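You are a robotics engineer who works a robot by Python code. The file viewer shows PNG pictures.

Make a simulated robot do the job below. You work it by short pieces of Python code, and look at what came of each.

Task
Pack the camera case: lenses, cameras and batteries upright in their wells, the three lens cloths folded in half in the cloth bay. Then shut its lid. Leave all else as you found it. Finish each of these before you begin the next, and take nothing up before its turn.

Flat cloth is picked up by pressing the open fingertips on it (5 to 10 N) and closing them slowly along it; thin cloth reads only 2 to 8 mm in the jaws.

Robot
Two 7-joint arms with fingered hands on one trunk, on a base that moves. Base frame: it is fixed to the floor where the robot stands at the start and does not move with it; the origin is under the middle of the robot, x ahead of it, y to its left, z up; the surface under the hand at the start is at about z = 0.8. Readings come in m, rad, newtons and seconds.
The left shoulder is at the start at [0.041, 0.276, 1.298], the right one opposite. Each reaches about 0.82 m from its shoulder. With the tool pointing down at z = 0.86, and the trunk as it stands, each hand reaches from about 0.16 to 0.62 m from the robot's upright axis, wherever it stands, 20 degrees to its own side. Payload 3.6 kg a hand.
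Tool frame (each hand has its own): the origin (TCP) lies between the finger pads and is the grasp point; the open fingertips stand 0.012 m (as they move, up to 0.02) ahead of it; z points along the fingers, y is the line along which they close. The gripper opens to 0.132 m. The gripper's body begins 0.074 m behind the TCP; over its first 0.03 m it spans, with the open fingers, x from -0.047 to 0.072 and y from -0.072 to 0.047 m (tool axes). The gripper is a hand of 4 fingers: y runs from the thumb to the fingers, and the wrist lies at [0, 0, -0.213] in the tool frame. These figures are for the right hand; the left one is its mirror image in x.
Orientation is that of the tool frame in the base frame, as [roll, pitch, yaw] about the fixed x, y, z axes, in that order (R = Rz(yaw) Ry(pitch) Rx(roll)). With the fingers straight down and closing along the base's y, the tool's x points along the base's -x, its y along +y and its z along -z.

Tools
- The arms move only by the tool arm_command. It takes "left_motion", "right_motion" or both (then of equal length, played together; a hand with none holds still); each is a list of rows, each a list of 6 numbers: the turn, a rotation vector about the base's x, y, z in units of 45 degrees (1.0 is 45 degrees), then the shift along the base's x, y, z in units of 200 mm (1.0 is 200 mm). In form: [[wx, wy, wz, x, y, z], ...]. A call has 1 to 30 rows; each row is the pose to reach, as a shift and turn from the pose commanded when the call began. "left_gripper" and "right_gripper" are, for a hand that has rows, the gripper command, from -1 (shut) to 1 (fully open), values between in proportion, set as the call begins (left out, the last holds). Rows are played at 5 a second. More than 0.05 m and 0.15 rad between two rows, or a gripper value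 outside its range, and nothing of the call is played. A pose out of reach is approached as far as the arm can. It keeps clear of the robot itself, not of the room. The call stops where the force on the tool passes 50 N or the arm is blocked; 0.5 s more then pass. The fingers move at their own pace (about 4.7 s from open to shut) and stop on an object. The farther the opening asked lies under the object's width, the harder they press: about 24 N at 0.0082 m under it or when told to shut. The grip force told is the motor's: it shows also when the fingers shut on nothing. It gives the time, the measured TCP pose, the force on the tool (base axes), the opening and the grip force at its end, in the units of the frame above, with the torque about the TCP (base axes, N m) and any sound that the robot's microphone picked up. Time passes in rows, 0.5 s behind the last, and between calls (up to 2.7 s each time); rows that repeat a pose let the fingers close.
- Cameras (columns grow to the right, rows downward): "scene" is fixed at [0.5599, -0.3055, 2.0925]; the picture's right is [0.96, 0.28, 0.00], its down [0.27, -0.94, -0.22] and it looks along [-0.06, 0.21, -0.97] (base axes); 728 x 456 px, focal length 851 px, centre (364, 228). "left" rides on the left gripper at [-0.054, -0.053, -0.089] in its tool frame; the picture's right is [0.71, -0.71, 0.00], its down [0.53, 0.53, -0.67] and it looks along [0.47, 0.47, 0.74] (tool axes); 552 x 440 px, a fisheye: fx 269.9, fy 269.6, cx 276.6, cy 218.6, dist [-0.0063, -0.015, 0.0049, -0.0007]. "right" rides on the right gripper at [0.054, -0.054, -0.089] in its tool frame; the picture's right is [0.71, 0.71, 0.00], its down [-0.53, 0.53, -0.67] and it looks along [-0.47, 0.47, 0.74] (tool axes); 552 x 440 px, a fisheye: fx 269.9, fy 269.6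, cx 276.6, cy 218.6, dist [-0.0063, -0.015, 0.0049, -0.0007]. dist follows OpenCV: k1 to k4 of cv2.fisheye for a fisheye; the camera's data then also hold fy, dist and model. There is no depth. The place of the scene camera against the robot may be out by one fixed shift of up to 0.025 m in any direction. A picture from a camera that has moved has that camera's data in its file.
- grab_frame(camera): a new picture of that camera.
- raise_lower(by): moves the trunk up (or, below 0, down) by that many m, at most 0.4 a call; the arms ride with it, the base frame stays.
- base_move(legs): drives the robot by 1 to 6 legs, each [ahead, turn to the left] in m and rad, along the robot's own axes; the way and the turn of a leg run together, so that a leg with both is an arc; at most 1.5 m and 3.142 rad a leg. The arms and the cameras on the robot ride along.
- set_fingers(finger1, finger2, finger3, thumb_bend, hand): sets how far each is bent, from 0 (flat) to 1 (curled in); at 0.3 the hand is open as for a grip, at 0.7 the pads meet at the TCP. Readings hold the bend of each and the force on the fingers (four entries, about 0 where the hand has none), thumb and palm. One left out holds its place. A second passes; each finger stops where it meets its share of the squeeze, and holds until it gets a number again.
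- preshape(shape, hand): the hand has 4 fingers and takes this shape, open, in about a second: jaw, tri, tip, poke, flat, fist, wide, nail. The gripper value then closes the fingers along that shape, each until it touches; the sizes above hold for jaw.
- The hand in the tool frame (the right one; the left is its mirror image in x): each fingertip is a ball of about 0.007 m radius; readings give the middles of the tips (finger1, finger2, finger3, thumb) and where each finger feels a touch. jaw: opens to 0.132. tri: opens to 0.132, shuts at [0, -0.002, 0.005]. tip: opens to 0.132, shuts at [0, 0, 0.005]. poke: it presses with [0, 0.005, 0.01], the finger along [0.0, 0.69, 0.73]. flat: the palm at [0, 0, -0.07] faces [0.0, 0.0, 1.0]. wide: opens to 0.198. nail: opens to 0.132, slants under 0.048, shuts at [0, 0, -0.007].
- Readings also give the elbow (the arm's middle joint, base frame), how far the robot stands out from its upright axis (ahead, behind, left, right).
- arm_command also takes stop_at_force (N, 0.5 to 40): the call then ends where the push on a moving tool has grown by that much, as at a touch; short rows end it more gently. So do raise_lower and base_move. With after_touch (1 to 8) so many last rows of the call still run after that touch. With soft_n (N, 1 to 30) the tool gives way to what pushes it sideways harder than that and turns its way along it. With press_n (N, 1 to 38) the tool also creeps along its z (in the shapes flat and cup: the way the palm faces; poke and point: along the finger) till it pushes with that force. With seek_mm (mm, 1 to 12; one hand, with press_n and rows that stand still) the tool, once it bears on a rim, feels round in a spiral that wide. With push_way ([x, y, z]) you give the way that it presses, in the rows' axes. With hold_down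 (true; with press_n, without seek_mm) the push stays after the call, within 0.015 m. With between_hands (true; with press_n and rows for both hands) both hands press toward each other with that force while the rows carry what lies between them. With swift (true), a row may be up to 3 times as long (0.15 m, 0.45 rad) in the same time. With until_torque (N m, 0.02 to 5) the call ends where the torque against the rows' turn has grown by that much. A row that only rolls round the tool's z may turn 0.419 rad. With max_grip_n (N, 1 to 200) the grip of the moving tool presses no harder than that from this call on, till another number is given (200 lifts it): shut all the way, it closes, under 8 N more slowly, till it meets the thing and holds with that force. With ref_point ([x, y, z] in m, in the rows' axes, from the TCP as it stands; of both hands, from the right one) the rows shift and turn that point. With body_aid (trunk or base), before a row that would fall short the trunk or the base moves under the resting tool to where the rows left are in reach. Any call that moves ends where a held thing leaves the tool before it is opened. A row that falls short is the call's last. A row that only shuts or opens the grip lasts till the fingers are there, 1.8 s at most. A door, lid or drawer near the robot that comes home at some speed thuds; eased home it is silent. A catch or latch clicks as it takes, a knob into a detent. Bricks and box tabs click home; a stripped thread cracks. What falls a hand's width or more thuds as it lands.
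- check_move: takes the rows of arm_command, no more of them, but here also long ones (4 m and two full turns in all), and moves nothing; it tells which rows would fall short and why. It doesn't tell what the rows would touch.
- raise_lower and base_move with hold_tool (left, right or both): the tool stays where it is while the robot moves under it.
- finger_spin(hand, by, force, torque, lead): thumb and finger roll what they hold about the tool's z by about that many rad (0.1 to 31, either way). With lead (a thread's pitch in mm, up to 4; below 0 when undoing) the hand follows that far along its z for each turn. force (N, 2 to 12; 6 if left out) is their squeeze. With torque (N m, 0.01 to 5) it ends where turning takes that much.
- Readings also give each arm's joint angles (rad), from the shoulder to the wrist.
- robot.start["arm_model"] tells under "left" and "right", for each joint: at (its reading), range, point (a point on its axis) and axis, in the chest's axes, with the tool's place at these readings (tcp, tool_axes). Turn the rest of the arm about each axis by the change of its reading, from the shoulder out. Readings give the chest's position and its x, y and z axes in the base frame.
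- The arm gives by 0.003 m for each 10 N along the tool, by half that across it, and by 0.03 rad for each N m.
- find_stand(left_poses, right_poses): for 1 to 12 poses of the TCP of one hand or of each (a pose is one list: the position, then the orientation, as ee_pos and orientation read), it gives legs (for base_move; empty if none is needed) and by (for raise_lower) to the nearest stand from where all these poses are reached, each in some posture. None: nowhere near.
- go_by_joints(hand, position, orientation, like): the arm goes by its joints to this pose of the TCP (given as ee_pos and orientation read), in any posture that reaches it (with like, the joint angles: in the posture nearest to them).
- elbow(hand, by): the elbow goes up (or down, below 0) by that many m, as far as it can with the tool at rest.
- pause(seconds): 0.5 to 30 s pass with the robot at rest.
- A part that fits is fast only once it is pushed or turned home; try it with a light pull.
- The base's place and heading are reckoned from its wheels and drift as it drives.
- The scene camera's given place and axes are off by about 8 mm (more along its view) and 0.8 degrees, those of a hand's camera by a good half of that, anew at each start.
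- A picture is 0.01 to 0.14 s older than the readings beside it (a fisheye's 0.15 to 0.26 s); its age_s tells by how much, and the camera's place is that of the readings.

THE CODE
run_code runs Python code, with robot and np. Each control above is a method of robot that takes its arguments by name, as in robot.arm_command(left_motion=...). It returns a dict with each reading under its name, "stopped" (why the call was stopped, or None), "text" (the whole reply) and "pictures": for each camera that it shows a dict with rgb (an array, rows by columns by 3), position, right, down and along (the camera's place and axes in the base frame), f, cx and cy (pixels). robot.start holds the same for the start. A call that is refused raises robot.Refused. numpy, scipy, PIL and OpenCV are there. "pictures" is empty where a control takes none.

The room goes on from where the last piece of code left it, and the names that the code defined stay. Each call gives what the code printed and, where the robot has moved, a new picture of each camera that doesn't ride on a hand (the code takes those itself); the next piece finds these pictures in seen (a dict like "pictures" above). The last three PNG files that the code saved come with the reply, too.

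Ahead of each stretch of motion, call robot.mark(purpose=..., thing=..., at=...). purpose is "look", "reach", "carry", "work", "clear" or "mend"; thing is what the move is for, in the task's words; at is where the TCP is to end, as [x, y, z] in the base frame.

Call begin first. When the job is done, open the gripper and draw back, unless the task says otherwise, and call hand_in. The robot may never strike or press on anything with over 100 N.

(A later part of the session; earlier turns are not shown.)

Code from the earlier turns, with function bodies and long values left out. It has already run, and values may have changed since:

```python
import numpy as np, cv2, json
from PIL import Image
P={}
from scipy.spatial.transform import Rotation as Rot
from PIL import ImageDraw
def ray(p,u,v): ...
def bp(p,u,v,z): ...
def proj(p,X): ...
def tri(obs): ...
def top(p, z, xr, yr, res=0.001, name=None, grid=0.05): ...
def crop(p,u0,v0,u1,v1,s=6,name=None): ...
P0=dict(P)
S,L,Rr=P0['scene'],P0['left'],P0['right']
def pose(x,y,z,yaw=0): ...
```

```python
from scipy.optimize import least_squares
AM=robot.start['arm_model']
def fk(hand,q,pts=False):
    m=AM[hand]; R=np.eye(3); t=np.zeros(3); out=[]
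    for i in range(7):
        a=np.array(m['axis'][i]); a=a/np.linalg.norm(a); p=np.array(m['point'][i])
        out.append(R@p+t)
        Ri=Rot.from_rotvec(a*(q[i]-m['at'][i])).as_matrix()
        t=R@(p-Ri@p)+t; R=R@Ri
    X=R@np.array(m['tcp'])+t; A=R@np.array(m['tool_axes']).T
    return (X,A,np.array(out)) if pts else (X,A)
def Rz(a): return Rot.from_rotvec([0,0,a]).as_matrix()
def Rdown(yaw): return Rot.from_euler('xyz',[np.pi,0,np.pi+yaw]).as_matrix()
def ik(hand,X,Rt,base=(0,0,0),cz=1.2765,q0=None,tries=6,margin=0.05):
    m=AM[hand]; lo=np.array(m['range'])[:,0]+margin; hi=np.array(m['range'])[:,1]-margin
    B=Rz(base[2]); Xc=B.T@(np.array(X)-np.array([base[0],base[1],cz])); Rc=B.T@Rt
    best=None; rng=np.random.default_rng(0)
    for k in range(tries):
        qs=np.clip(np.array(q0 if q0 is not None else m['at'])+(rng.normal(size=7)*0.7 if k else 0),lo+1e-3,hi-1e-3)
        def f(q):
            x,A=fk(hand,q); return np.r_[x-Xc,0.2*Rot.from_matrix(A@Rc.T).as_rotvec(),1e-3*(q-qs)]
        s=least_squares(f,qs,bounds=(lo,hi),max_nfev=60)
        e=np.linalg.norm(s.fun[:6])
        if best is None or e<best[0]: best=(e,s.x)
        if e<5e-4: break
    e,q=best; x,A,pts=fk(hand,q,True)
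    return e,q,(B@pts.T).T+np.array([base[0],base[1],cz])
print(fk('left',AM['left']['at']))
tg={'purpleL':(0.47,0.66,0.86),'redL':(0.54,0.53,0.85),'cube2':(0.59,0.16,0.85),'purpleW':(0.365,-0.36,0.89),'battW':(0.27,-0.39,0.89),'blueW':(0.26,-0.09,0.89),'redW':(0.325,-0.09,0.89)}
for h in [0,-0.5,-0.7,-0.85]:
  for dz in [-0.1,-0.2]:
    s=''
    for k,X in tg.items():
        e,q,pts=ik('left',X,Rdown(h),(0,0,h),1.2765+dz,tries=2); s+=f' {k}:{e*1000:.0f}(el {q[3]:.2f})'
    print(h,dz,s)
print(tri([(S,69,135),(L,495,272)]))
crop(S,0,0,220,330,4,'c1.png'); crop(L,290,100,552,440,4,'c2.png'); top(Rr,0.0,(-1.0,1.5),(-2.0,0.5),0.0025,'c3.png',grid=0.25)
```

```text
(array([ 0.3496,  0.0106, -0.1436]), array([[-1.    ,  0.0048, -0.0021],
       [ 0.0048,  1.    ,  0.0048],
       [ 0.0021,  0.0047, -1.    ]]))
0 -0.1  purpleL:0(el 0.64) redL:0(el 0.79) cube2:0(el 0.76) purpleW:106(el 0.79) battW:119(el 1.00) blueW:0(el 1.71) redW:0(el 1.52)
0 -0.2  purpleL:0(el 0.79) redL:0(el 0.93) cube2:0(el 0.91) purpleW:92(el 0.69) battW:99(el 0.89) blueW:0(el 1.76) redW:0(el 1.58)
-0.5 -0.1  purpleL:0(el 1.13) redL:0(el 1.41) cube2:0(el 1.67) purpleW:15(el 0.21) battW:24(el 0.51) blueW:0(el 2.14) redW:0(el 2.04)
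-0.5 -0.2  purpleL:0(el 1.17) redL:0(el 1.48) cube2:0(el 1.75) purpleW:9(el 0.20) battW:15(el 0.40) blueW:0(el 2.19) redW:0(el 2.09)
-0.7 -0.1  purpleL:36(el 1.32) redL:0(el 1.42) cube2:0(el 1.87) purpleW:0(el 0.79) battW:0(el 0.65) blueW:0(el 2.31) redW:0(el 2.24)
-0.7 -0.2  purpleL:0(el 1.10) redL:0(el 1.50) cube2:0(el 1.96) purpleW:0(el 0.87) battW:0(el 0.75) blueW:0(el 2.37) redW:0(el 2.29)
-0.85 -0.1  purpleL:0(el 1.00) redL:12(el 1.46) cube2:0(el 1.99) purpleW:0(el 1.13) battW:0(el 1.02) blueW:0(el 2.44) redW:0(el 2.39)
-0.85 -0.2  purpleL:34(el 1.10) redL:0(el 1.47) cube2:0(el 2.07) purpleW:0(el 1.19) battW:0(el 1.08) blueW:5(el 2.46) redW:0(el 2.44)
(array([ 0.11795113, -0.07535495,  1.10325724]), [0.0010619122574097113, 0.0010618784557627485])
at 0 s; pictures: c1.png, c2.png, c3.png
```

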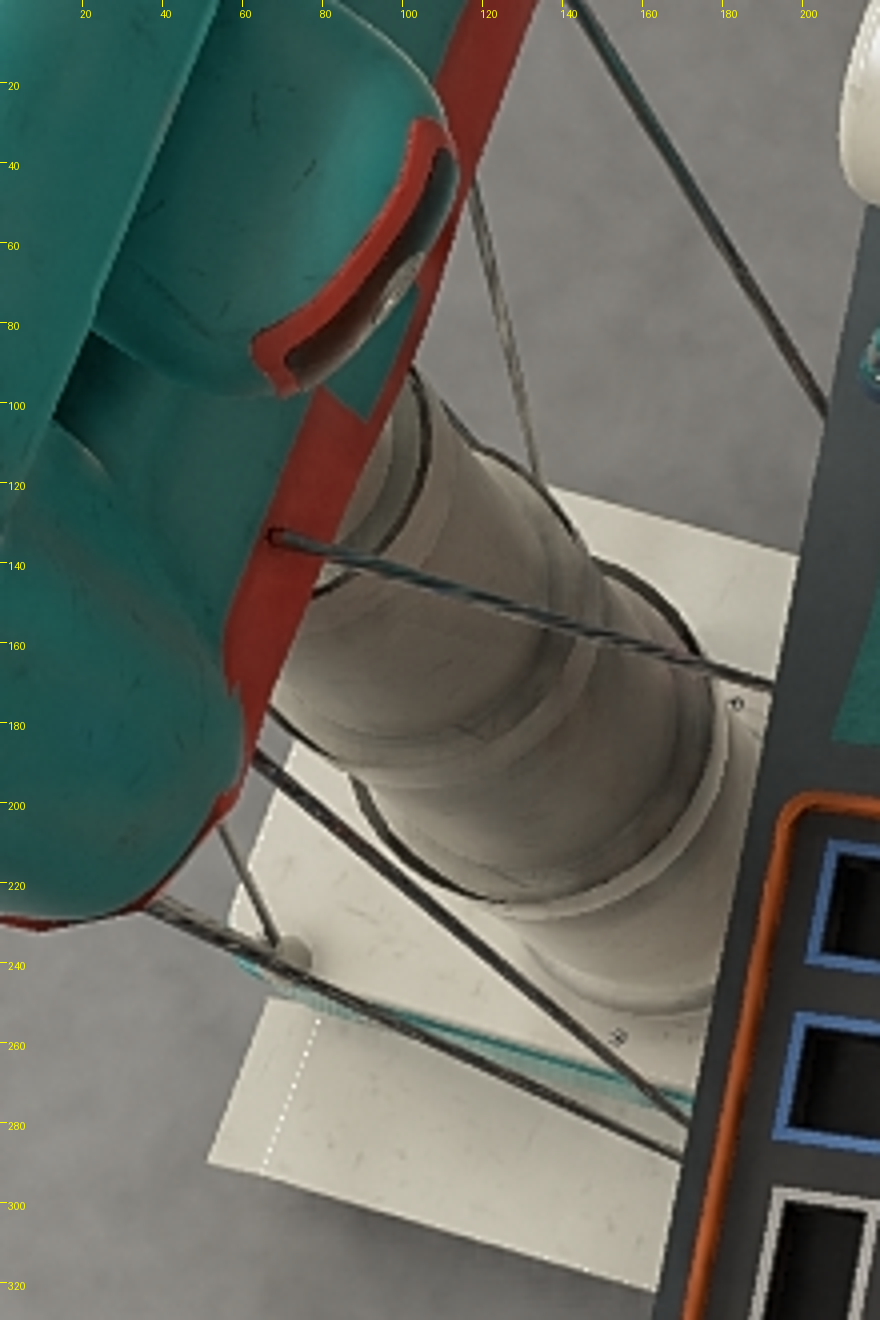

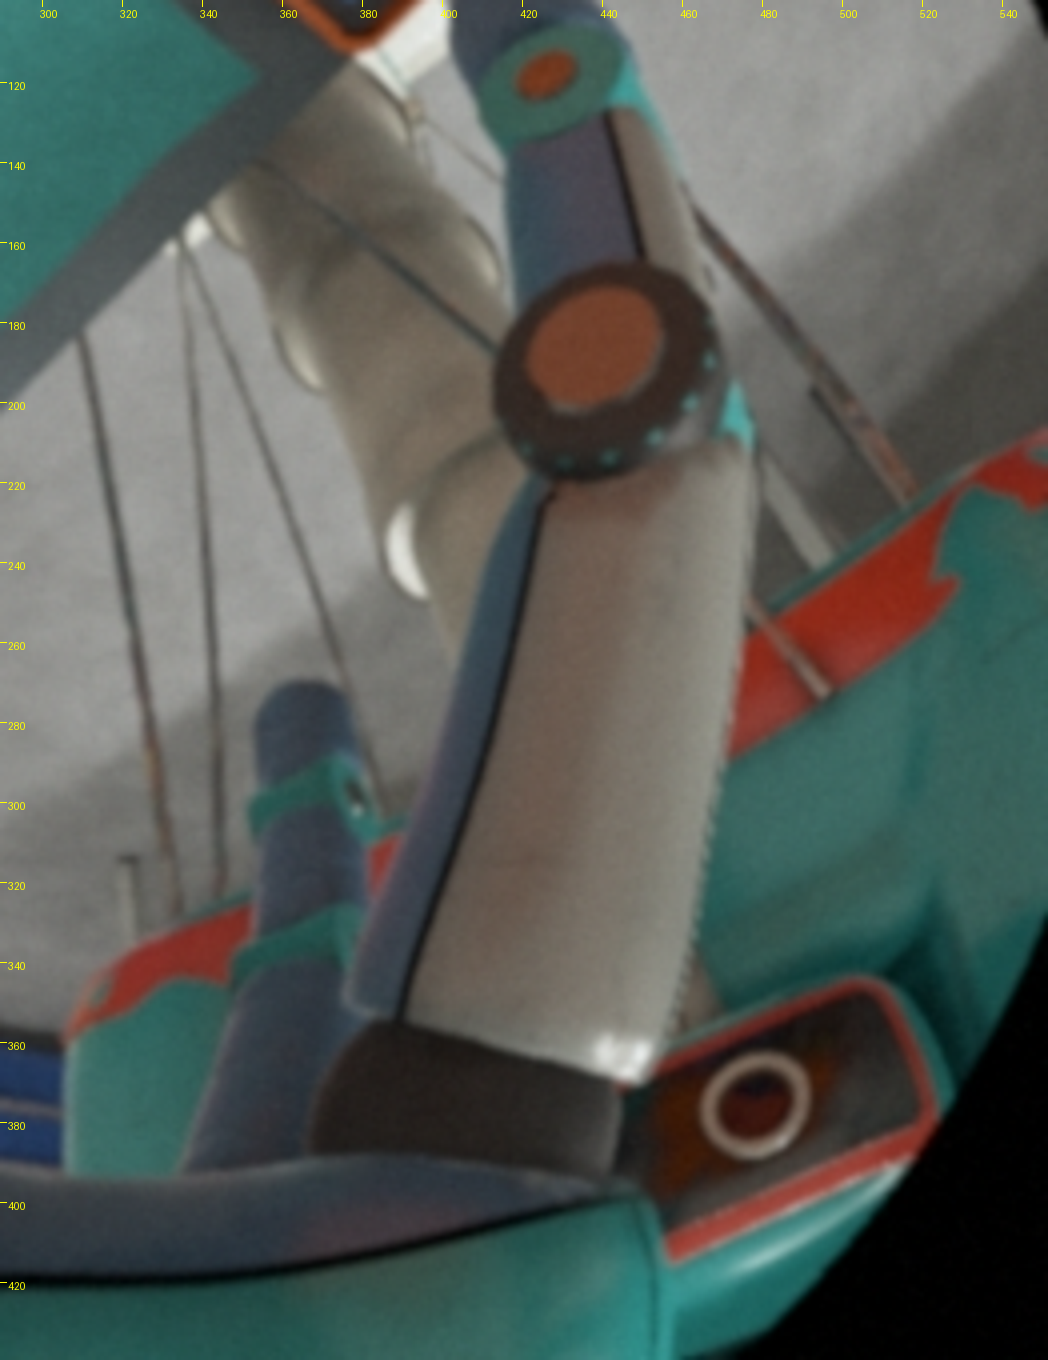

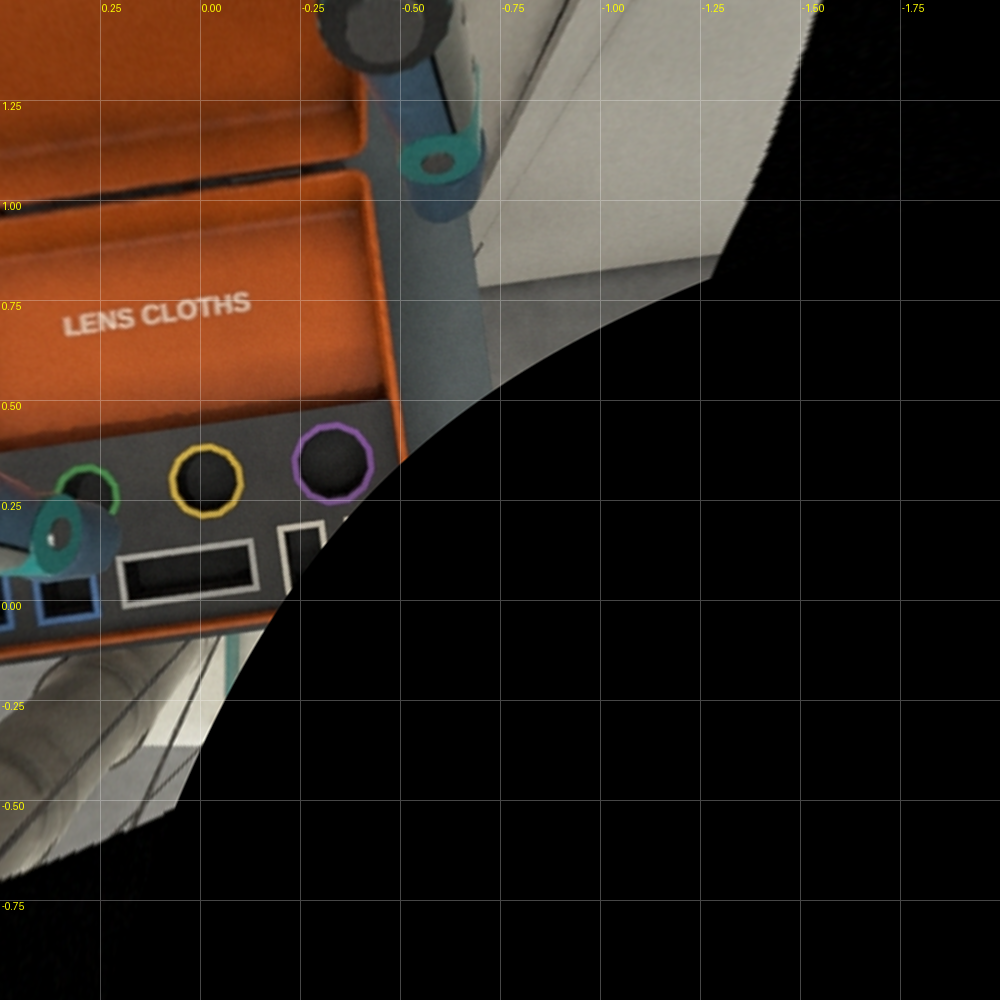

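```python
st=dict(robot.start)
def Rof(r,h): return Rot.from_euler('xyz',r[h+'_orientation']).as_matrix()
def row(p0,R0,p,R): return list(Rot.from_matrix(R@R0.T).as_rotvec()/(np.pi/4))+list((np.array(p)-p0)/0.2)
p0=np.array(st['left_ee_pos']);R0=Rof(st,'left')
for h,dz in [(-0.6,-0.15),(-0.68,-0.15),(-0.68,-0.2)]:
    print('---',h,dz)
    for k,X in tg.items():
        Xr=Rz(-h)@np.array(X)-np.array([0,0,dz])
        r=robot.check_move(left_motion=[row(p0,R0,Xr,Rdown(0))])
        print(k,Xr.round(2),r['text'][:260].replace('\n',' | '))
```

```text
--- -0.6 -0.15
purpleL [0.02 0.81 1.01] left hand would fall short: row 1 (row 1: joint 4, 6 at its end (1 is at the shoulder); short by 0.655 m and 0.0 rad; another posture of the arm reaches the last pose; with body_aid the robot looks for a place from which the rows are in reach) | left fingertips 
redL [0.15 0.74 1.  ] left hand would fall short: row 1 (row 1: joint 4, 6 at its end (1 is at the shoulder); short by 0.474 m and 0.0 rad; another posture of the arm reaches the last pose; with body_aid the robot looks for a place from which the rows are in reach) | left fingertips 
cube2 [0.4  0.47 1.  ] every row is in reach | left fingertips at the last pose, as now bent (base frame): [[0.469, 0.465, 0.996], [0.396, 0.538, 0.996], [0.323, 0.465, 0.996], [0.396, 0.392, 0.996]]
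purpleW [ 0.5  -0.09  1.04] left hand would fall short: row 1 (row 1: the arm would meet the robot's body; short by 0.008 m and 0.0 rad; no clear posture reaches the last pose from here; it does with the base 0.1 m ahead and 0.0 to the left; it does with the tool turned by [0.0, -0.262, 
battW [ 0.44 -0.17  1.04] left hand would fall short: row 1 (row 1: the arm would meet the robot's body; short by 0.05 m and 0.0 rad; no clear posture reaches the last pose from here; it does with the base 0.2 m ahead and 0.0 to the left and the trunk moved by -0.3; it does with the to
blueW [0.27 0.07 1.04] every row is in reach | left fingertips at the last pose, as now bent (base frame): [[0.337, 0.072, 1.036], [0.264, 0.145, 1.036], [0.191, 0.072, 1.036], [0.264, -0.001, 1.036]]
redW [0.32 0.11 1.04] every row is in reach | left fingertips at the last pose, as now bent (base frame): [[0.391, 0.109, 1.036], [0.318, 0.182, 1.036], [0.245, 0.109, 1.036], [0.318, 0.036, 1.036]]
--- -0.68 -0.15
purpleL [-0.05  0.81  1.01] left hand would fall short: row 1 (row 1: joint 4, 6 at its end (1 is at the shoulder); short by 0.696 m and 0.0 rad; another posture of the arm reaches the last pose; with body_aid the robot looks for a place from which the rows are in reach) | left fingertips 
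redL [0.09 0.75 1.  ] left hand would fall short: row 1 (row 1: joint 4, 6 at its end (1 is at the shoulder); short by 0.556 m and 0.0 rad; another posture of the arm reaches the last pose; with body_aid the robot looks for a place from which the rows are in reach) | left fingertips 
cube2 [0.36 0.5  1.  ] every row is in reach | left fingertips at the last pose, as now bent (base frame): [[0.43, 0.495, 0.996], [0.357, 0.568, 0.996], [0.284, 0.495, 0.996], [0.357, 0.422, 0.996]]
purpleW [ 0.51 -0.05  1.04] every row is in reach | left fingertips at the last pose, as now bent (base frame): [[0.582, -0.05, 1.036], [0.509, 0.023, 1.036], [0.436, -0.05, 1.036], [0.509, -0.123, 1.036]]
battW [ 0.46 -0.13  1.04] left hand would fall short: row 1 (row 1: the arm would meet the robot's body; short by 0.019 m and 0.0 rad; no clear posture reaches the last pose from here; it does with the base 0.1 m ahead and 0.0 to the left; it does with the tool turned by [-0.262, 0.0, 
blueW [0.26 0.09 1.04] every row is in reach | left fingertips at the last pose, as now bent (base frame): [[0.331, 0.093, 1.036], [0.258, 0.166, 1.036], [0.185, 0.093, 1.036], [0.258, 0.02, 1.036]]
redW [0.31 0.13 1.04] every row is in reach | left fingertips at the last pose, as now bent (base frame): [[0.381, 0.134, 1.036], [0.308, 0.207, 1.036], [0.235, 0.134, 1.036], [0.308, 0.061, 1.036]]
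--- -0.68 -0.2
purpleL [-0.05  0.81  1.06] left hand would fall short: row 1 (row 1: joint 4 at its end (1 is at the shoulder); short by 0.694 m and 0.0 rad; another posture of the arm reaches the last pose; with body_aid the robot looks for a place from which the rows are in reach) | left fingertips at 
redL [0.09 0.75 1.05] left hand would fall short: row 1 (row 1: joint 4, 6 at its end (1 is at the shoulder); short by 0.549 m and 0.0 rad; another posture of the arm reaches the last pose; with body_aid the robot looks for a place from which the rows are in reach) | left fingertips 
cube2 [0.36 0.5  1.05] every row is in reach | left fingertips at the last pose, as now bent (base frame): [[0.43, 0.495, 1.046], [0.357, 0.568, 1.046], [0.284, 0.495, 1.046], [0.357, 0.422, 1.046]]
purpleW [ 0.51 -0.05  1.09] every row is in reach | left fingertips at the last pose, as now bent (base frame): [[0.582, -0.05, 1.086], [0.509, 0.023, 1.086], [0.436, -0.05, 1.086], [0.509, -0.123, 1.086]]
battW [ 0.46 -0.13  1.09] left hand would fall short: row 1 (row 1: the arm would meet the robot's body; short by 0.017 m and 0.0 rad; no clear posture reaches the last pose from here; it does with the base 0.1 m ahead and 0.0 to the left; it does with the tool turned by [-0.262, 0.0, 
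blueW [0.26 0.09 1.09] every row is in reach | left fingertips at the last pose, as now bent (base frame): [[0.331, 0.093, 1.086], [0.258, 0.166, 1.086], [0.185, 0.093, 1.086], [0.258, 0.02, 1.086]]
redW [0.31 0.13 1.09] every row is in reach | left fingertips at the last pose, as now bent (base frame): [[0.381, 0.134, 1.086], [0.308, 0.207, 1.086], [0.235, 0.134, 1.086], [0.308, 0.061, 1.086]]
at 0 s; pictures: scene
```

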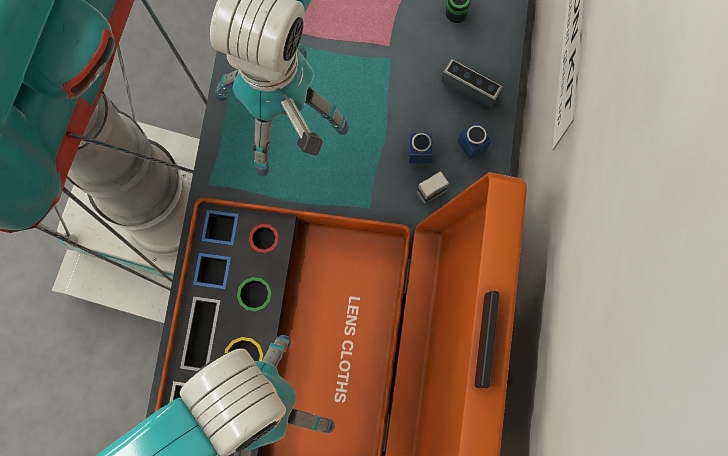

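```python
def emu(h,dz,wps,hand='left'):
    p0=np.array(st[hand+'_ee_pos']);R0=Rof(st,hand)
    rows=[row(p0,R0,Rz(-h)@np.array(w[:3])-np.array([0,0,dz]),Rdown(w[3]-h)) for w in wps]
    r=robot.check_move(**{hand+'_motion':rows})
    return r['text'].split('left fingertips')[0].split('right fingertips')[0][:420].replace('\n',' | ')
for h,dz in [(-0.7,-0.15),(-0.78,-0.15),(-0.85,-0.15),(-0.78,-0.1)]:
    print('---',h,dz)
    print('purple',emu(h,dz,[(0.47,0.0,1.0,h),(0.5,0.25,1.0,h+0.2),(0.48,0.5,0.98,h+0.3),(0.47,0.66,0.95,h+0.3),(0.47,0.66,0.86,h+0.3),(0.47,0.66,0.95,h+0.3),(0.48,0.5,0.98,h+0.3),(0.5,0.25,1.0,h+0.2),(0.47,0.0,1.0,h),(0.365,-0.35,0.95,h),(0.365,-0.35,0.87,h)]))
    print('batt',emu(h,dz,[(0.29,-0.38,0.95,0.13),(0.29,-0.38,0.87,0.13)]))
    print('batt',emu(h,dz,[(0.29,-0.38,0.95,0.13-np.pi/2),(0.29,-0.38,0.87,0.13-np.pi/2)]))
    print('blue',emu(h,dz,[(0.26,-0.09,0.95,0.13-np.pi/2),(0.26,-0.09,0.87,0.13-np.pi/2)]))
```

```text
--- -0.7 -0.15
purple left hand would fall short: row 3, 4, 5, 6, 7, 8 (row 3: joint 2 at its end (1 is at the shoulder); short by 0.138 m and 0.052 rad; another posture of the arm reaches the last pose; with body_aid the robot looks for a place from which the rows are in reach) | 
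batt every row is in reach | 
batt every row is in reach | 
blue every row is in reach | 
--- -0.78 -0.15
purple left hand would fall short: row 3, 4, 5, 6, 7, 8 (row 3: joint 2 at its end (1 is at the shoulder); short by 0.216 m and 0.087 rad; another posture of the arm reaches the last pose; with body_aid the robot looks for a place from which the rows are in reach) | 
batt every row is in reach | 
batt every row is in reach | 
blue every row is in reach | 
--- -0.85 -0.15
purple left hand would fall short: row 2, 3, 4, 5, 6, 7, 8 (row 2: joint 2 at its end (1 is at the shoulder); short by 0.019 m and 0.017 rad; another posture of the arm reaches the last pose; with body_aid the robot looks for a place from which the rows are in reach) | 
batt every row is in reach | 
batt every row is in reach | 
blue every row is in reach | 
--- -0.78 -0.1
purple left hand would fall short: row 3, 4, 5, 8, 9, 10, 11 (row 3: joint 2 at its end (1 is at the shoulder); short by 0.185 m and 0.07 rad; another posture of the arm reaches the last pose; with body_aid the robot looks for a place from which the rows are in reach) | 
batt every row is in reach | 
batt every row is in reach | 
blue every row is in reach |
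at 0 s; pictures: scene
```

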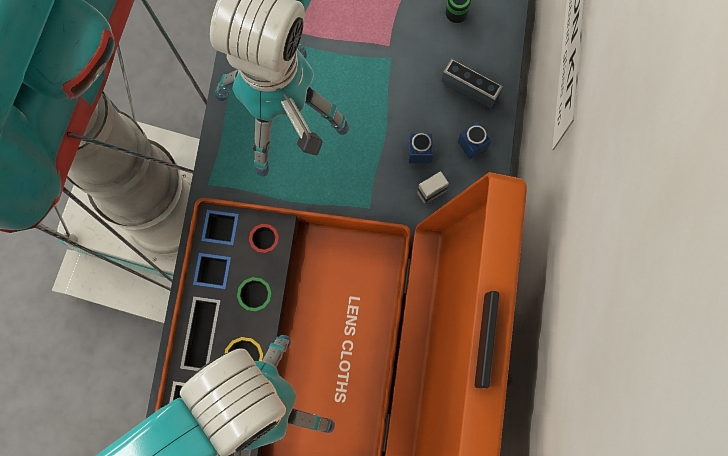

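```python
items={'greenL':(0.51,0.36,0.85),'yellowL':(0.47,0.46,0.85),'redL':(0.54,0.52,0.85),'batt2':(0.46,0.56,0.85),'purpleL':(0.47,0.66,0.86),'bar':(0.56,0.25,0.85),'cube2':(0.59,0.16,0.85),'batt1':(0.55,0.06,0.85)}
wells={'red':(0.325,-0.09),'green':(0.335,-0.17),'yellow':(0.35,-0.26),'purple':(0.365,-0.35),'blue1':(0.26,-0.09),'blue2':(0.27,-0.16),'bar':(0.28,-0.25),'b1':(0.285,-0.34),'b2':(0.29,-0.38)}
for h in [0,-0.15,-0.3,-0.4,-0.5,-0.6,-0.7]:
    dz=-0.15; ok=[];okw=[]
    for k,X in items.items():
        t=emu(h,dz,[(0.45,0.1,0.98,-0.3),(X[0],X[1],0.95,-0.6),(X[0],X[1],X[2],-0.6)])
        if t.startswith('every'): ok.append(k)
    for k,X in wells.items():
        t=emu(h,dz,[(X[0],X[1],0.96,-0.6),(X[0],X[1],0.88,-0.6)])
        if t.startswith('every'): okw.append(k)
    print(h,ok,okw)
```

```text
0 ['greenL', 'yellowL', 'redL', 'batt2', 'purpleL', 'bar', 'cube2', 'batt1'] ['red', 'blue1']
-0.15 ['greenL', 'yellowL', 'redL', 'batt2', 'purpleL', 'bar', 'cube2', 'batt1'] ['red', 'green', 'blue1', 'blue2']
-0.3 ['greenL', 'yellowL', 'redL', 'batt2', 'purpleL', 'bar', 'cube2', 'batt1'] ['red', 'green', 'blue1', 'blue2']
-0.4 ['greenL', 'yellowL', 'redL', 'batt2', 'purpleL', 'bar', 'cube2', 'batt1'] ['red', 'green', 'yellow', 'blue1', 'blue2', 'bar']
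-0.5 ['greenL', 'yellowL', 'redL', 'batt2', 'purpleL', 'bar', 'cube2', 'batt1'] ['red', 'green', 'yellow', 'blue1', 'blue2', 'bar']
-0.6 ['greenL', 'yellowL', 'redL', 'batt2', 'purpleL', 'bar', 'cube2', 'batt1'] ['red', 'green', 'yellow', 'purple', 'blue1', 'blue2', 'bar', 'b1']
-0.7 ['greenL', 'redL', 'bar', 'cube2', 'batt1'] ['red', 'green', 'yellow', 'purple', 'blue1', 'blue2', 'bar', 'b1', 'b2']
at 0 s; pictures: scene
```

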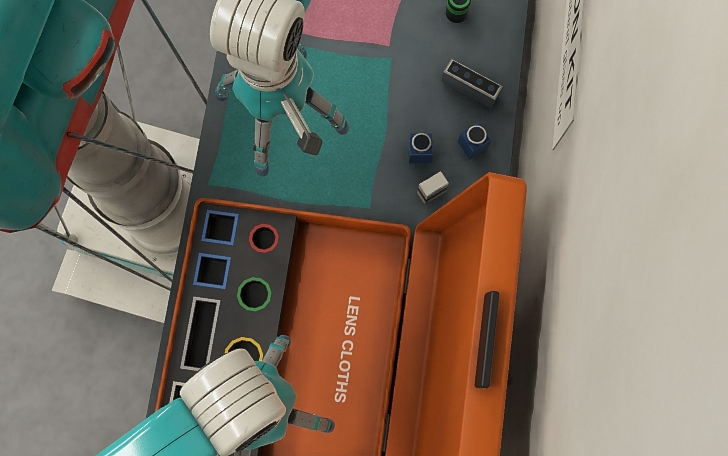

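```python
LOG=[]; PICS={}
def show(r,hs=('left',)):
    st.update({k:v for k,v in r.items() if k not in('pictures',)})
    print('stopped:',r.get('stopped'),'t',r.get('clock'),'base',r.get('robot x, y, heading'),'chest',r.get('chest position'))
    for h in hs:
        print(h,'p',r[h+'_ee_pos'],'o',r[h+'_orientation'],'F',r[h+'_ft_force'],'T',r[h+'_ft_torque'],'w',r[h+'_grip_width'],'gf',r[h+'_gripper_force'],'ff',r[h+'_finger forces'])
        print('   q',r[h+'_joint angles'],'elbow',r[h+'_elbow'])
    for l in r['text'].split('\n'):
        if any(w in l.lower() for w in ['sound','short','heard','thud','click','touch','left the']): print('  >>',l[:400])
def snap(name,cam='left',s=2,save=True):
    robot.pause(seconds=0.5) if False else None
    r=robot.grab_frame(camera=cam); p=dict(r['pictures'][cam])
    if cam!='scene':
        p['tp']=np.array(st[cam+'_ee_pos']); p['tR']=Rof(st,cam); p['tips']=np.array(st[cam+'_fingertips'])
    p['cam']=cam
    PICS[name]=p
    if save:
        im=Image.fromarray(p['rgb']); im.resize((im.width*s,im.height*s),Image.LANCZOS).save(name+'.png')
    return p
robot.mark(purpose='reach',thing='lenses',at=[0.296,-0.19,1.13])
r=robot.base_move(legs=[[0,-0.6]])
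show(r,('left','right')); print(r['text'])
snap('L1'); snap('R1','right'); snap('S1','scene',save=False)
```

```text
stopped: None t 2.5 base [0.0144, 0.0213, -0.59] chest [0.0168, 0.0207, 1.2765]
left p [0.3133, -0.1651, 1.1293] o [3.136, -0.009, 2.55] F [-0.1, 0.1, -0.1] T [0.0, -0.01, 0.0] w 0.132 gf 0.0 ff [0.0, 0.0, 0.0, 0.0, 0.0, 0.1]
   q [1.614, 0.48, -1.211, 1.826, -1.457, 1.621, 0.096] elbow [0.473, 0.0752, 1.3279]
right p [0.1997, -0.486, 1.1112] o [-3.136, -0.007, 2.55] F [-0.3, 0.1, 0.0] T [-0.02, -0.04, 0.0] w 0.132 gf 0.0 ff [0.0, 0.0, 0.0, 0.1, 0.0, 0.0]
   q [1.192, 1.25, -1.0, 1.888, -1.51, 1.655, 2.47] elbow [-0.0819, -0.544, 1.303]
clock: 2.5
left_ee_pos: [0.3133, -0.1651, 1.1293]
left_orientation: [3.136, -0.009, 2.55]
left_ft_force: [-0.1, 0.1, -0.1]
left_ft_torque: [0.0, -0.01, 0.0]
left_grip_width: 0.132
left_gripper_force: 0.0
left_shape: jaw
left_bend: [0.3, 0.3, 0.3, 0.3]
left_finger forces: [0.0, 0.0, 0.0, 0.0, 0.0, 0.1]
left_fingertips: [[-0.0727, 0.0004, 0.0052], [0.0, 0.0736, 0.0052], [0.0736, -0.0002, 0.0047], [-0.0004, -0.0727, 0.0056]]
left_joint angles: [1.614, 0.48, -1.211, 1.826, -1.457, 1.621, 0.096]
left_elbow: [0.473, 0.0752, 1.3279]
right_ee_pos: [0.1997, -0.486, 1.1112]
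right_orientation: [-3.136, -0.007, 2.55]
right_ft_force: [-0.3, 0.1, 0.0]
right_ft_torque: [-0.02, -0.04, 0.0]
right_grip_width: 0.132
right_gripper_force: 0.0
right_shape: jaw
right_bend: [0.3, 0.3, 0.3, 0.3]
right_finger forces: [0.0, 0.0, 0.0, 0.1, 0.0, 0.0]
right_fingertips: [[0.0718, 0.0003, 0.0049], [0.0003, 0.0721, 0.0048], [-0.0722, 0.0, 0.0046], [0.0002, -0.0729, 0.0048]]
right_joint angles: [1.192, 1.25, -1.0, 1.888, -1.51, 1.655, 2.47]
right_elbow: [-0.0819, -0.544, 1.303]
trunk travel left (down, up): [-0.554, 0.122]
robot x, y, heading: [0.0144, 0.0213, -0.59]
stands out: [0.52, 0.26, 0.36, 0.59]
chest position: [0.0168, 0.0207, 1.2765]
chest axes: [[0.833, -0.5533, -0.0051], [0.5533, 0.833, 0.0001], [0.0042, -0.0029, 1.0]]
at 2 s; pictures: scene, L1.png, R1.png
```

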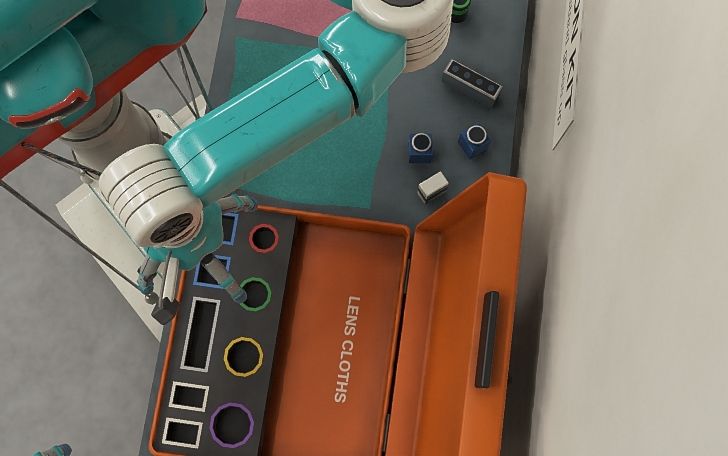

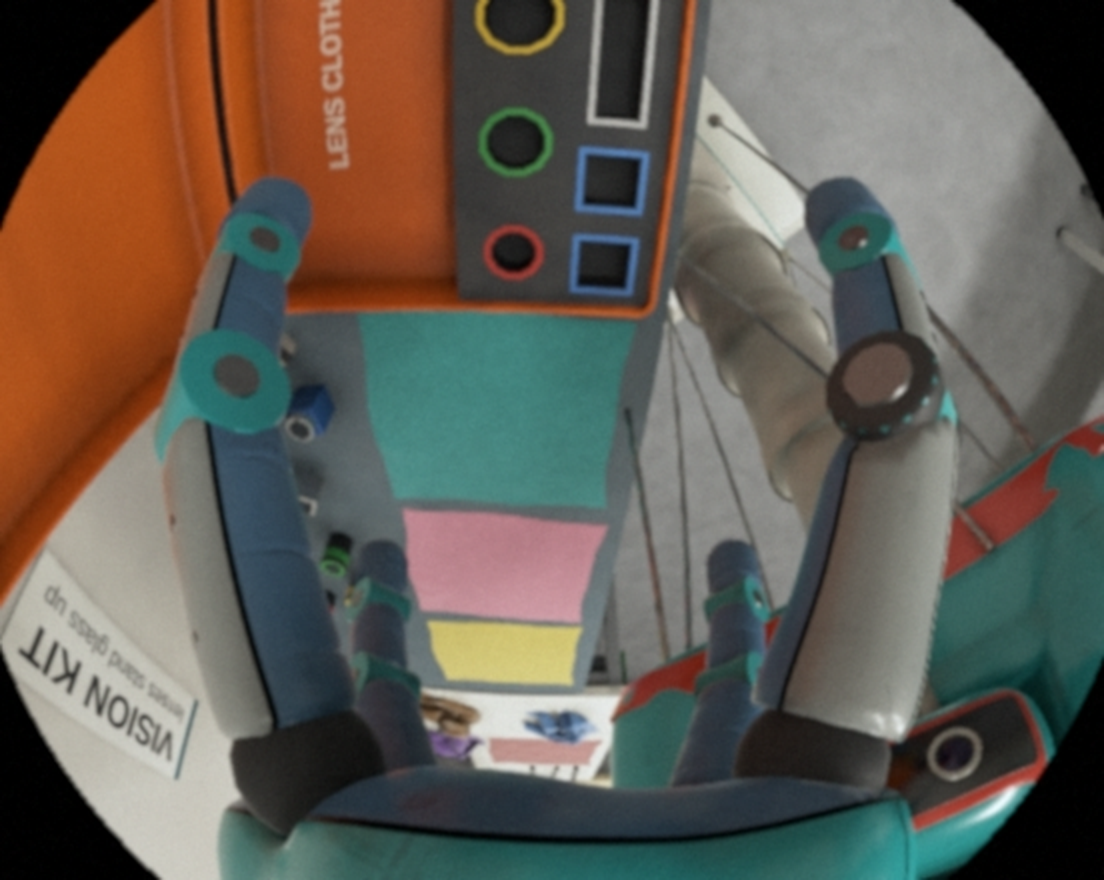

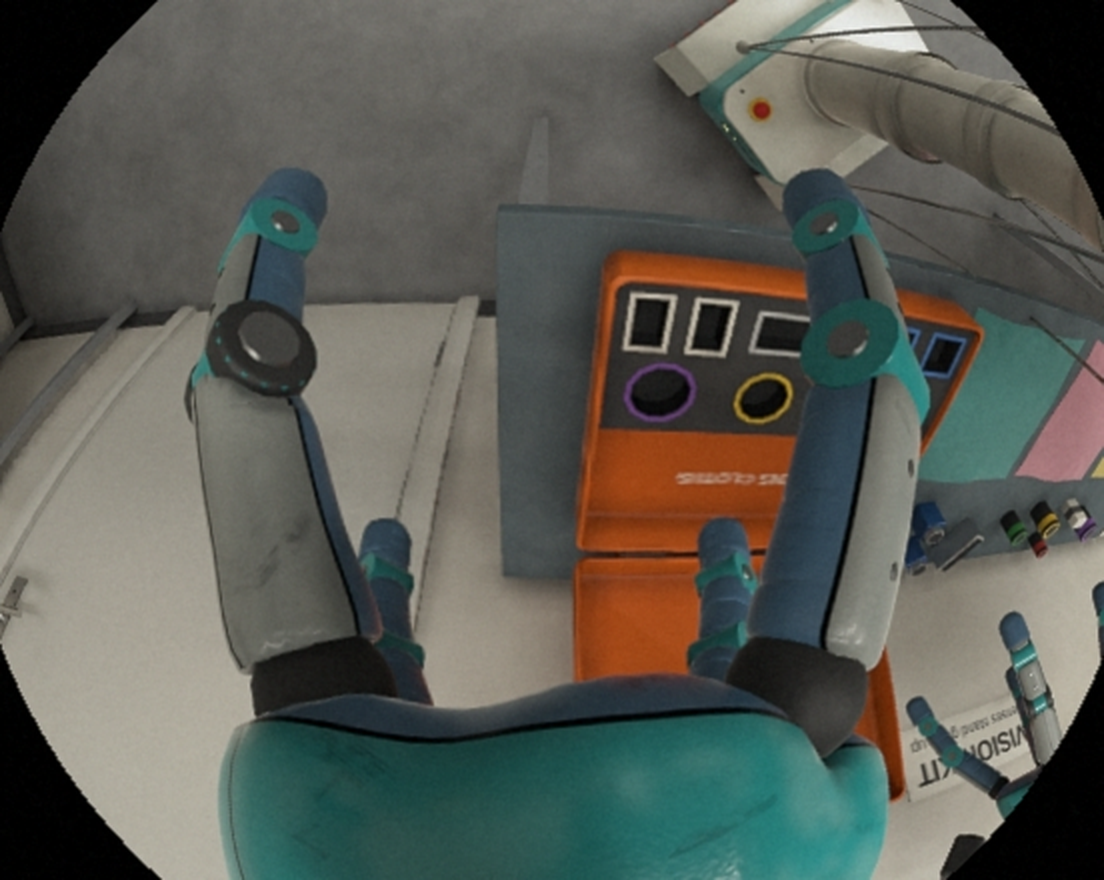

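```python
def rect(p,look,up,fov=50,size=(900,900),name=None):
    a=np.array(look,float)-np.array(p['position']); a/=np.linalg.norm(a)
    rgt=np.cross(a,np.array(up,float)); rgt/=np.linalg.norm(rgt); dn=np.cross(a,rgt)
    f=size[0]/2/np.tan(np.radians(fov/2)); U,V=np.meshgrid(np.arange(size[0])-size[0]/2,np.arange(size[1])-size[1]/2)
    X=np.array(p['position'])+a+U[...,None]/f*rgt+V[...,None]/f*dn
    uv=proj(p,X).astype(np.float32)
    im=Image.fromarray(cv2.remap(np.ascontiguousarray(p['rgb']),uv[...,0],uv[...,1],cv2.INTER_CUBIC))
    q=dict(position=p['position'],right=rgt,down=dn,along=a,f=f,cx=size[0]/2,cy=size[1]/2,rgb=np.array(im))
    if name: im.save(name)
    return q
q=rect(PICS['R1'],(0.05,0,0.55),(0,0,1),70,(900,900))
im=Image.fromarray(q['rgb']); d=ImageDraw.Draw(im)
for z in np.arange(0,1.2,0.1):
    u,v=proj(q,[0.0144,0.0213,z]); d.ellipse([u-3,v-3,u+3,v+3],fill='red'); d.text((u+5,v),f'{z:.1f}',fill='red')
im.save('c1.png')
rect(PICS['R1'],(0.5,0.45,0.83),(0,0,1),28,(1000,700),'c2.png');
```

```text
at 2 s; pictures: c1.png, c2.png
```

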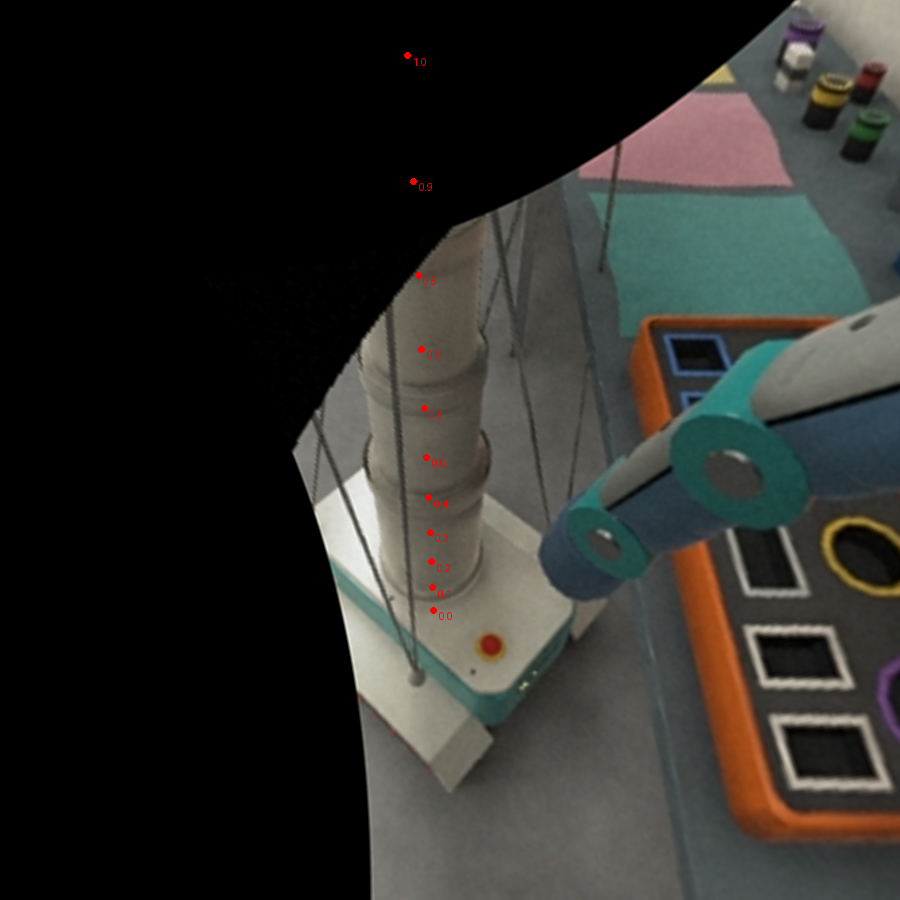

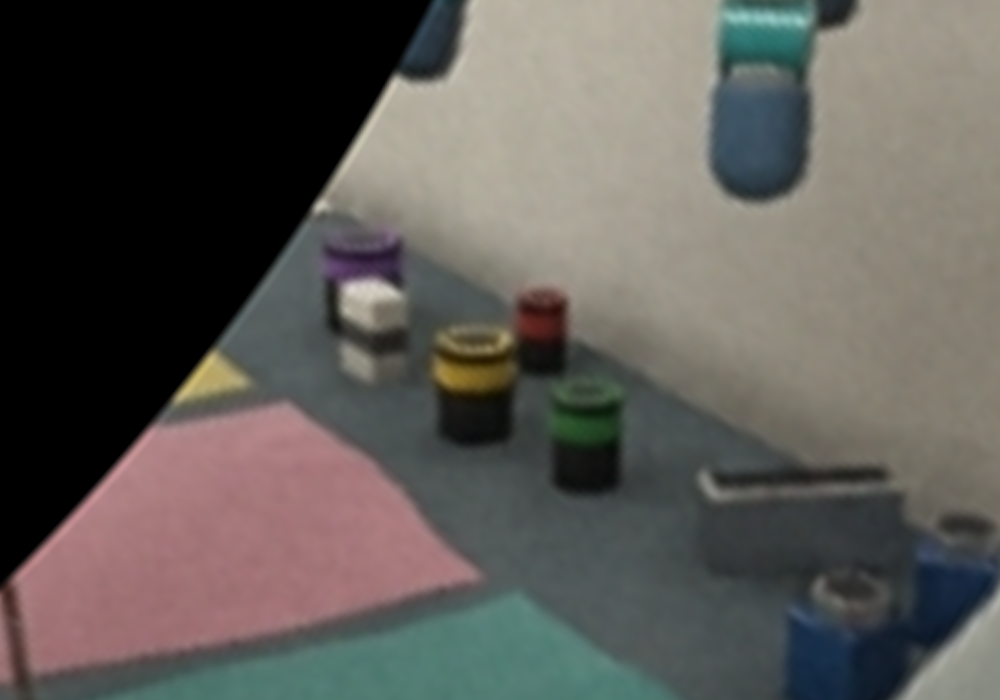

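```python
robot.mark(purpose='reach',thing='lenses',at=[0.313,-0.165,0.98])
r=robot.raise_lower(by=-0.15)
show(r,('left','right'))
snap('L2'); snap('R2','right'); snap('S2','scene',save=False)
```

```text
stopped: None t 4.7 base [0.0143, 0.0213, -0.588] chest [0.0217, 0.0173, 1.1263]
left p [0.3127, -0.1643, 0.9794] o [3.136, -0.009, 2.55] F [-0.3, 0.0, 0.2] T [0.0, -0.05, 0.01] w 0.132 gf 0.1 ff [0.1, 0.1, 0.0, 0.0, 0.0, 0.0]
   q [1.637, 0.487, -1.197, 1.85, -1.461, 1.632, 0.122] elbow [0.479, 0.0711, 1.175]
right p [0.1987, -0.4856, 0.9609] o [-3.136, -0.007, 2.552] F [-0.1, 0.1, 0.4] T [-0.01, -0.01, 0.0] w 0.132 gf 0.1 ff [0.0, 0.0, 0.0, 0.0, 0.1, 0.0]
   q [1.119, 1.234, -0.855, 1.92, -1.546, 1.728, 2.489] elbow [-0.0792, -0.549, 1.132]
at 5 s; pictures: scene, L2.png, R2.png
```

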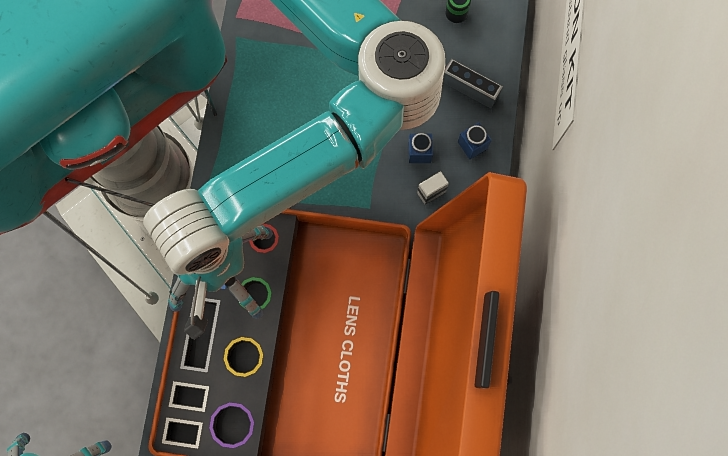

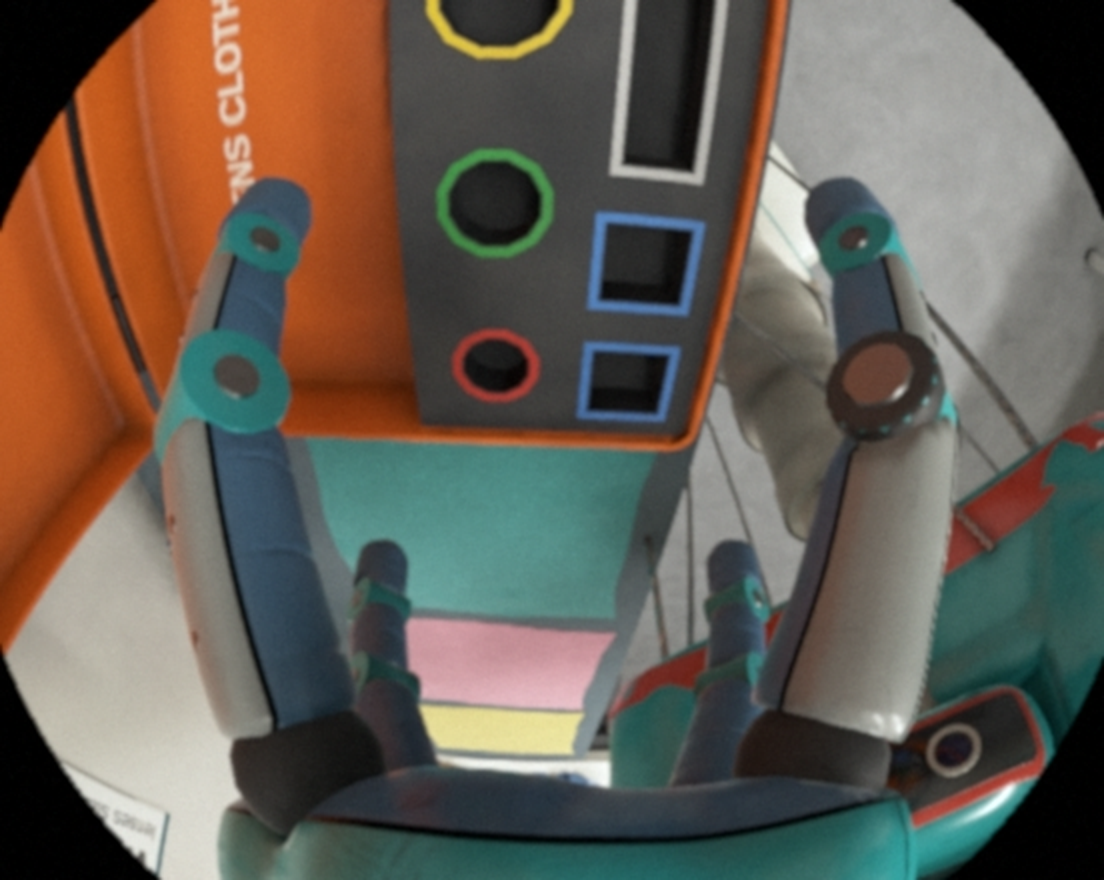

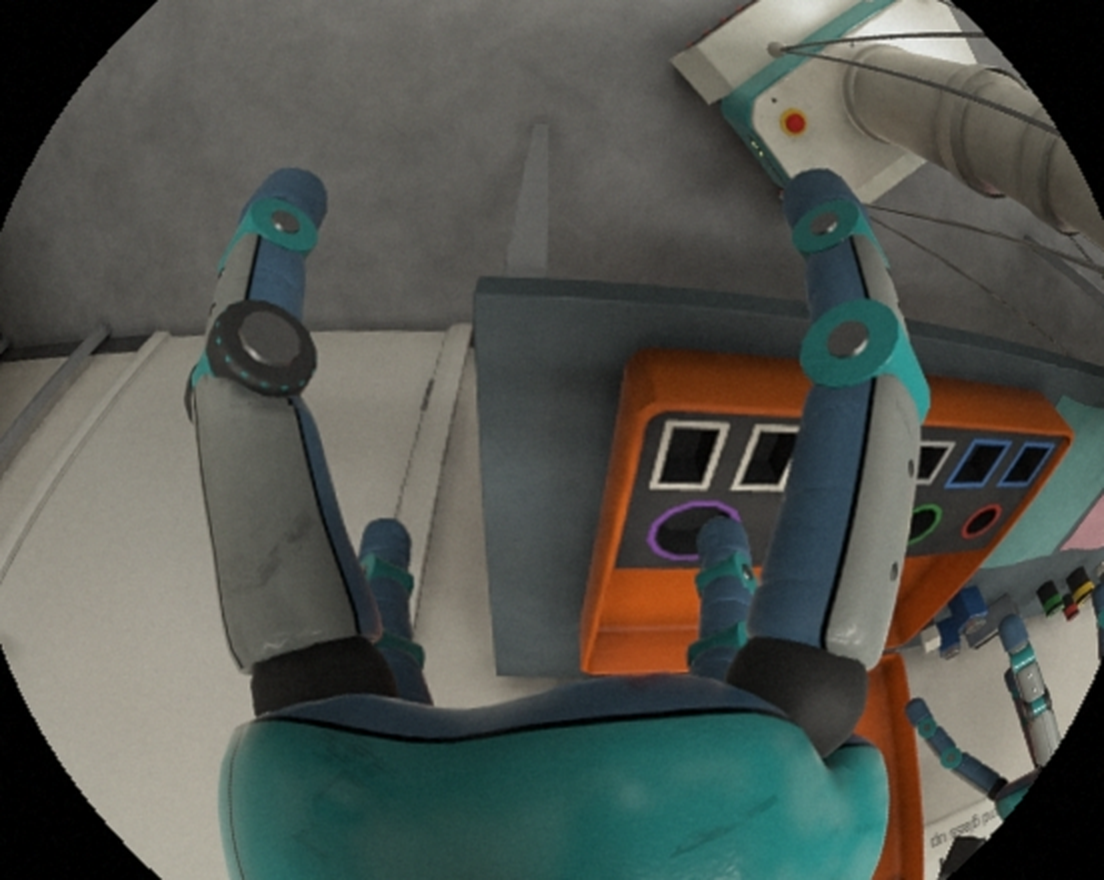

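```python
def sphere_outline(p,C,rad,n=60):
    o=np.array(p['position']); d=C-o; D=np.linalg.norm(d); d=d/D
    a=np.cross(d,[0.3,0.5,0.81]); a/=np.linalg.norm(a); b=np.cross(d,a); t=np.linspace(0,2*np.pi,n)
    al=np.arcsin(rad/D)
    return proj(p,o+np.cos(al)*d+np.sin(al)*(np.cos(t)[:,None]*a+np.sin(t)[:,None]*b))
def tipview(p,name,rad=0.007,s=8,w=35):
    tiles=[]
    for tp in p['tips']:
        C=p['tp']+p['tR']@tp; u,v=proj(p,C); u0,v0=int(u)-w,int(v)-w
        im=Image.fromarray(p['rgb']).crop((u0,v0,u0+2*w,v0+2*w)).resize((2*w*s,2*w*s),Image.BICUBIC); d=ImageDraw.Draw(im)
        o=(sphere_outline(p,C,rad)-[u0,v0]+0.5)*s; d.line([tuple(x) for x in o],fill='red')
        d.text((2,2),f'{tp} {u:.1f} {v:.1f} org {u0} {v0}',fill='yellow'); tiles.append(np.array(im))
    Image.fromarray(np.vstack([np.hstack(tiles[:2]),np.hstack(tiles[2:])])).save(name)
for n in ['L1','L2']:
    p=PICS[n]; print(p['tR'].T@(p['position']-p['tp']), [ (p['tR'].T@p[k]).round(4) for k in ['right','down','along']])
tipview(PICS['L2'],'c1.png'); tipview(PICS['R1'],'c2.png')
```

```text
[-0.05377946 -0.05402312 -0.08999118] [array([ 0.7072, -0.707 , -0.0009]), array([ 0.5255,  0.5266, -0.6683]), array([0.4729, 0.4722, 0.7439])]
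[-0.05363799 -0.05399422 -0.09028976] [array([ 0.7068, -0.7074, -0.001 ]), array([ 0.5259,  0.5265, -0.6682]), array([0.4732, 0.4717, 0.744 ])]
at 5 s; pictures: c1.png, c2.png
```

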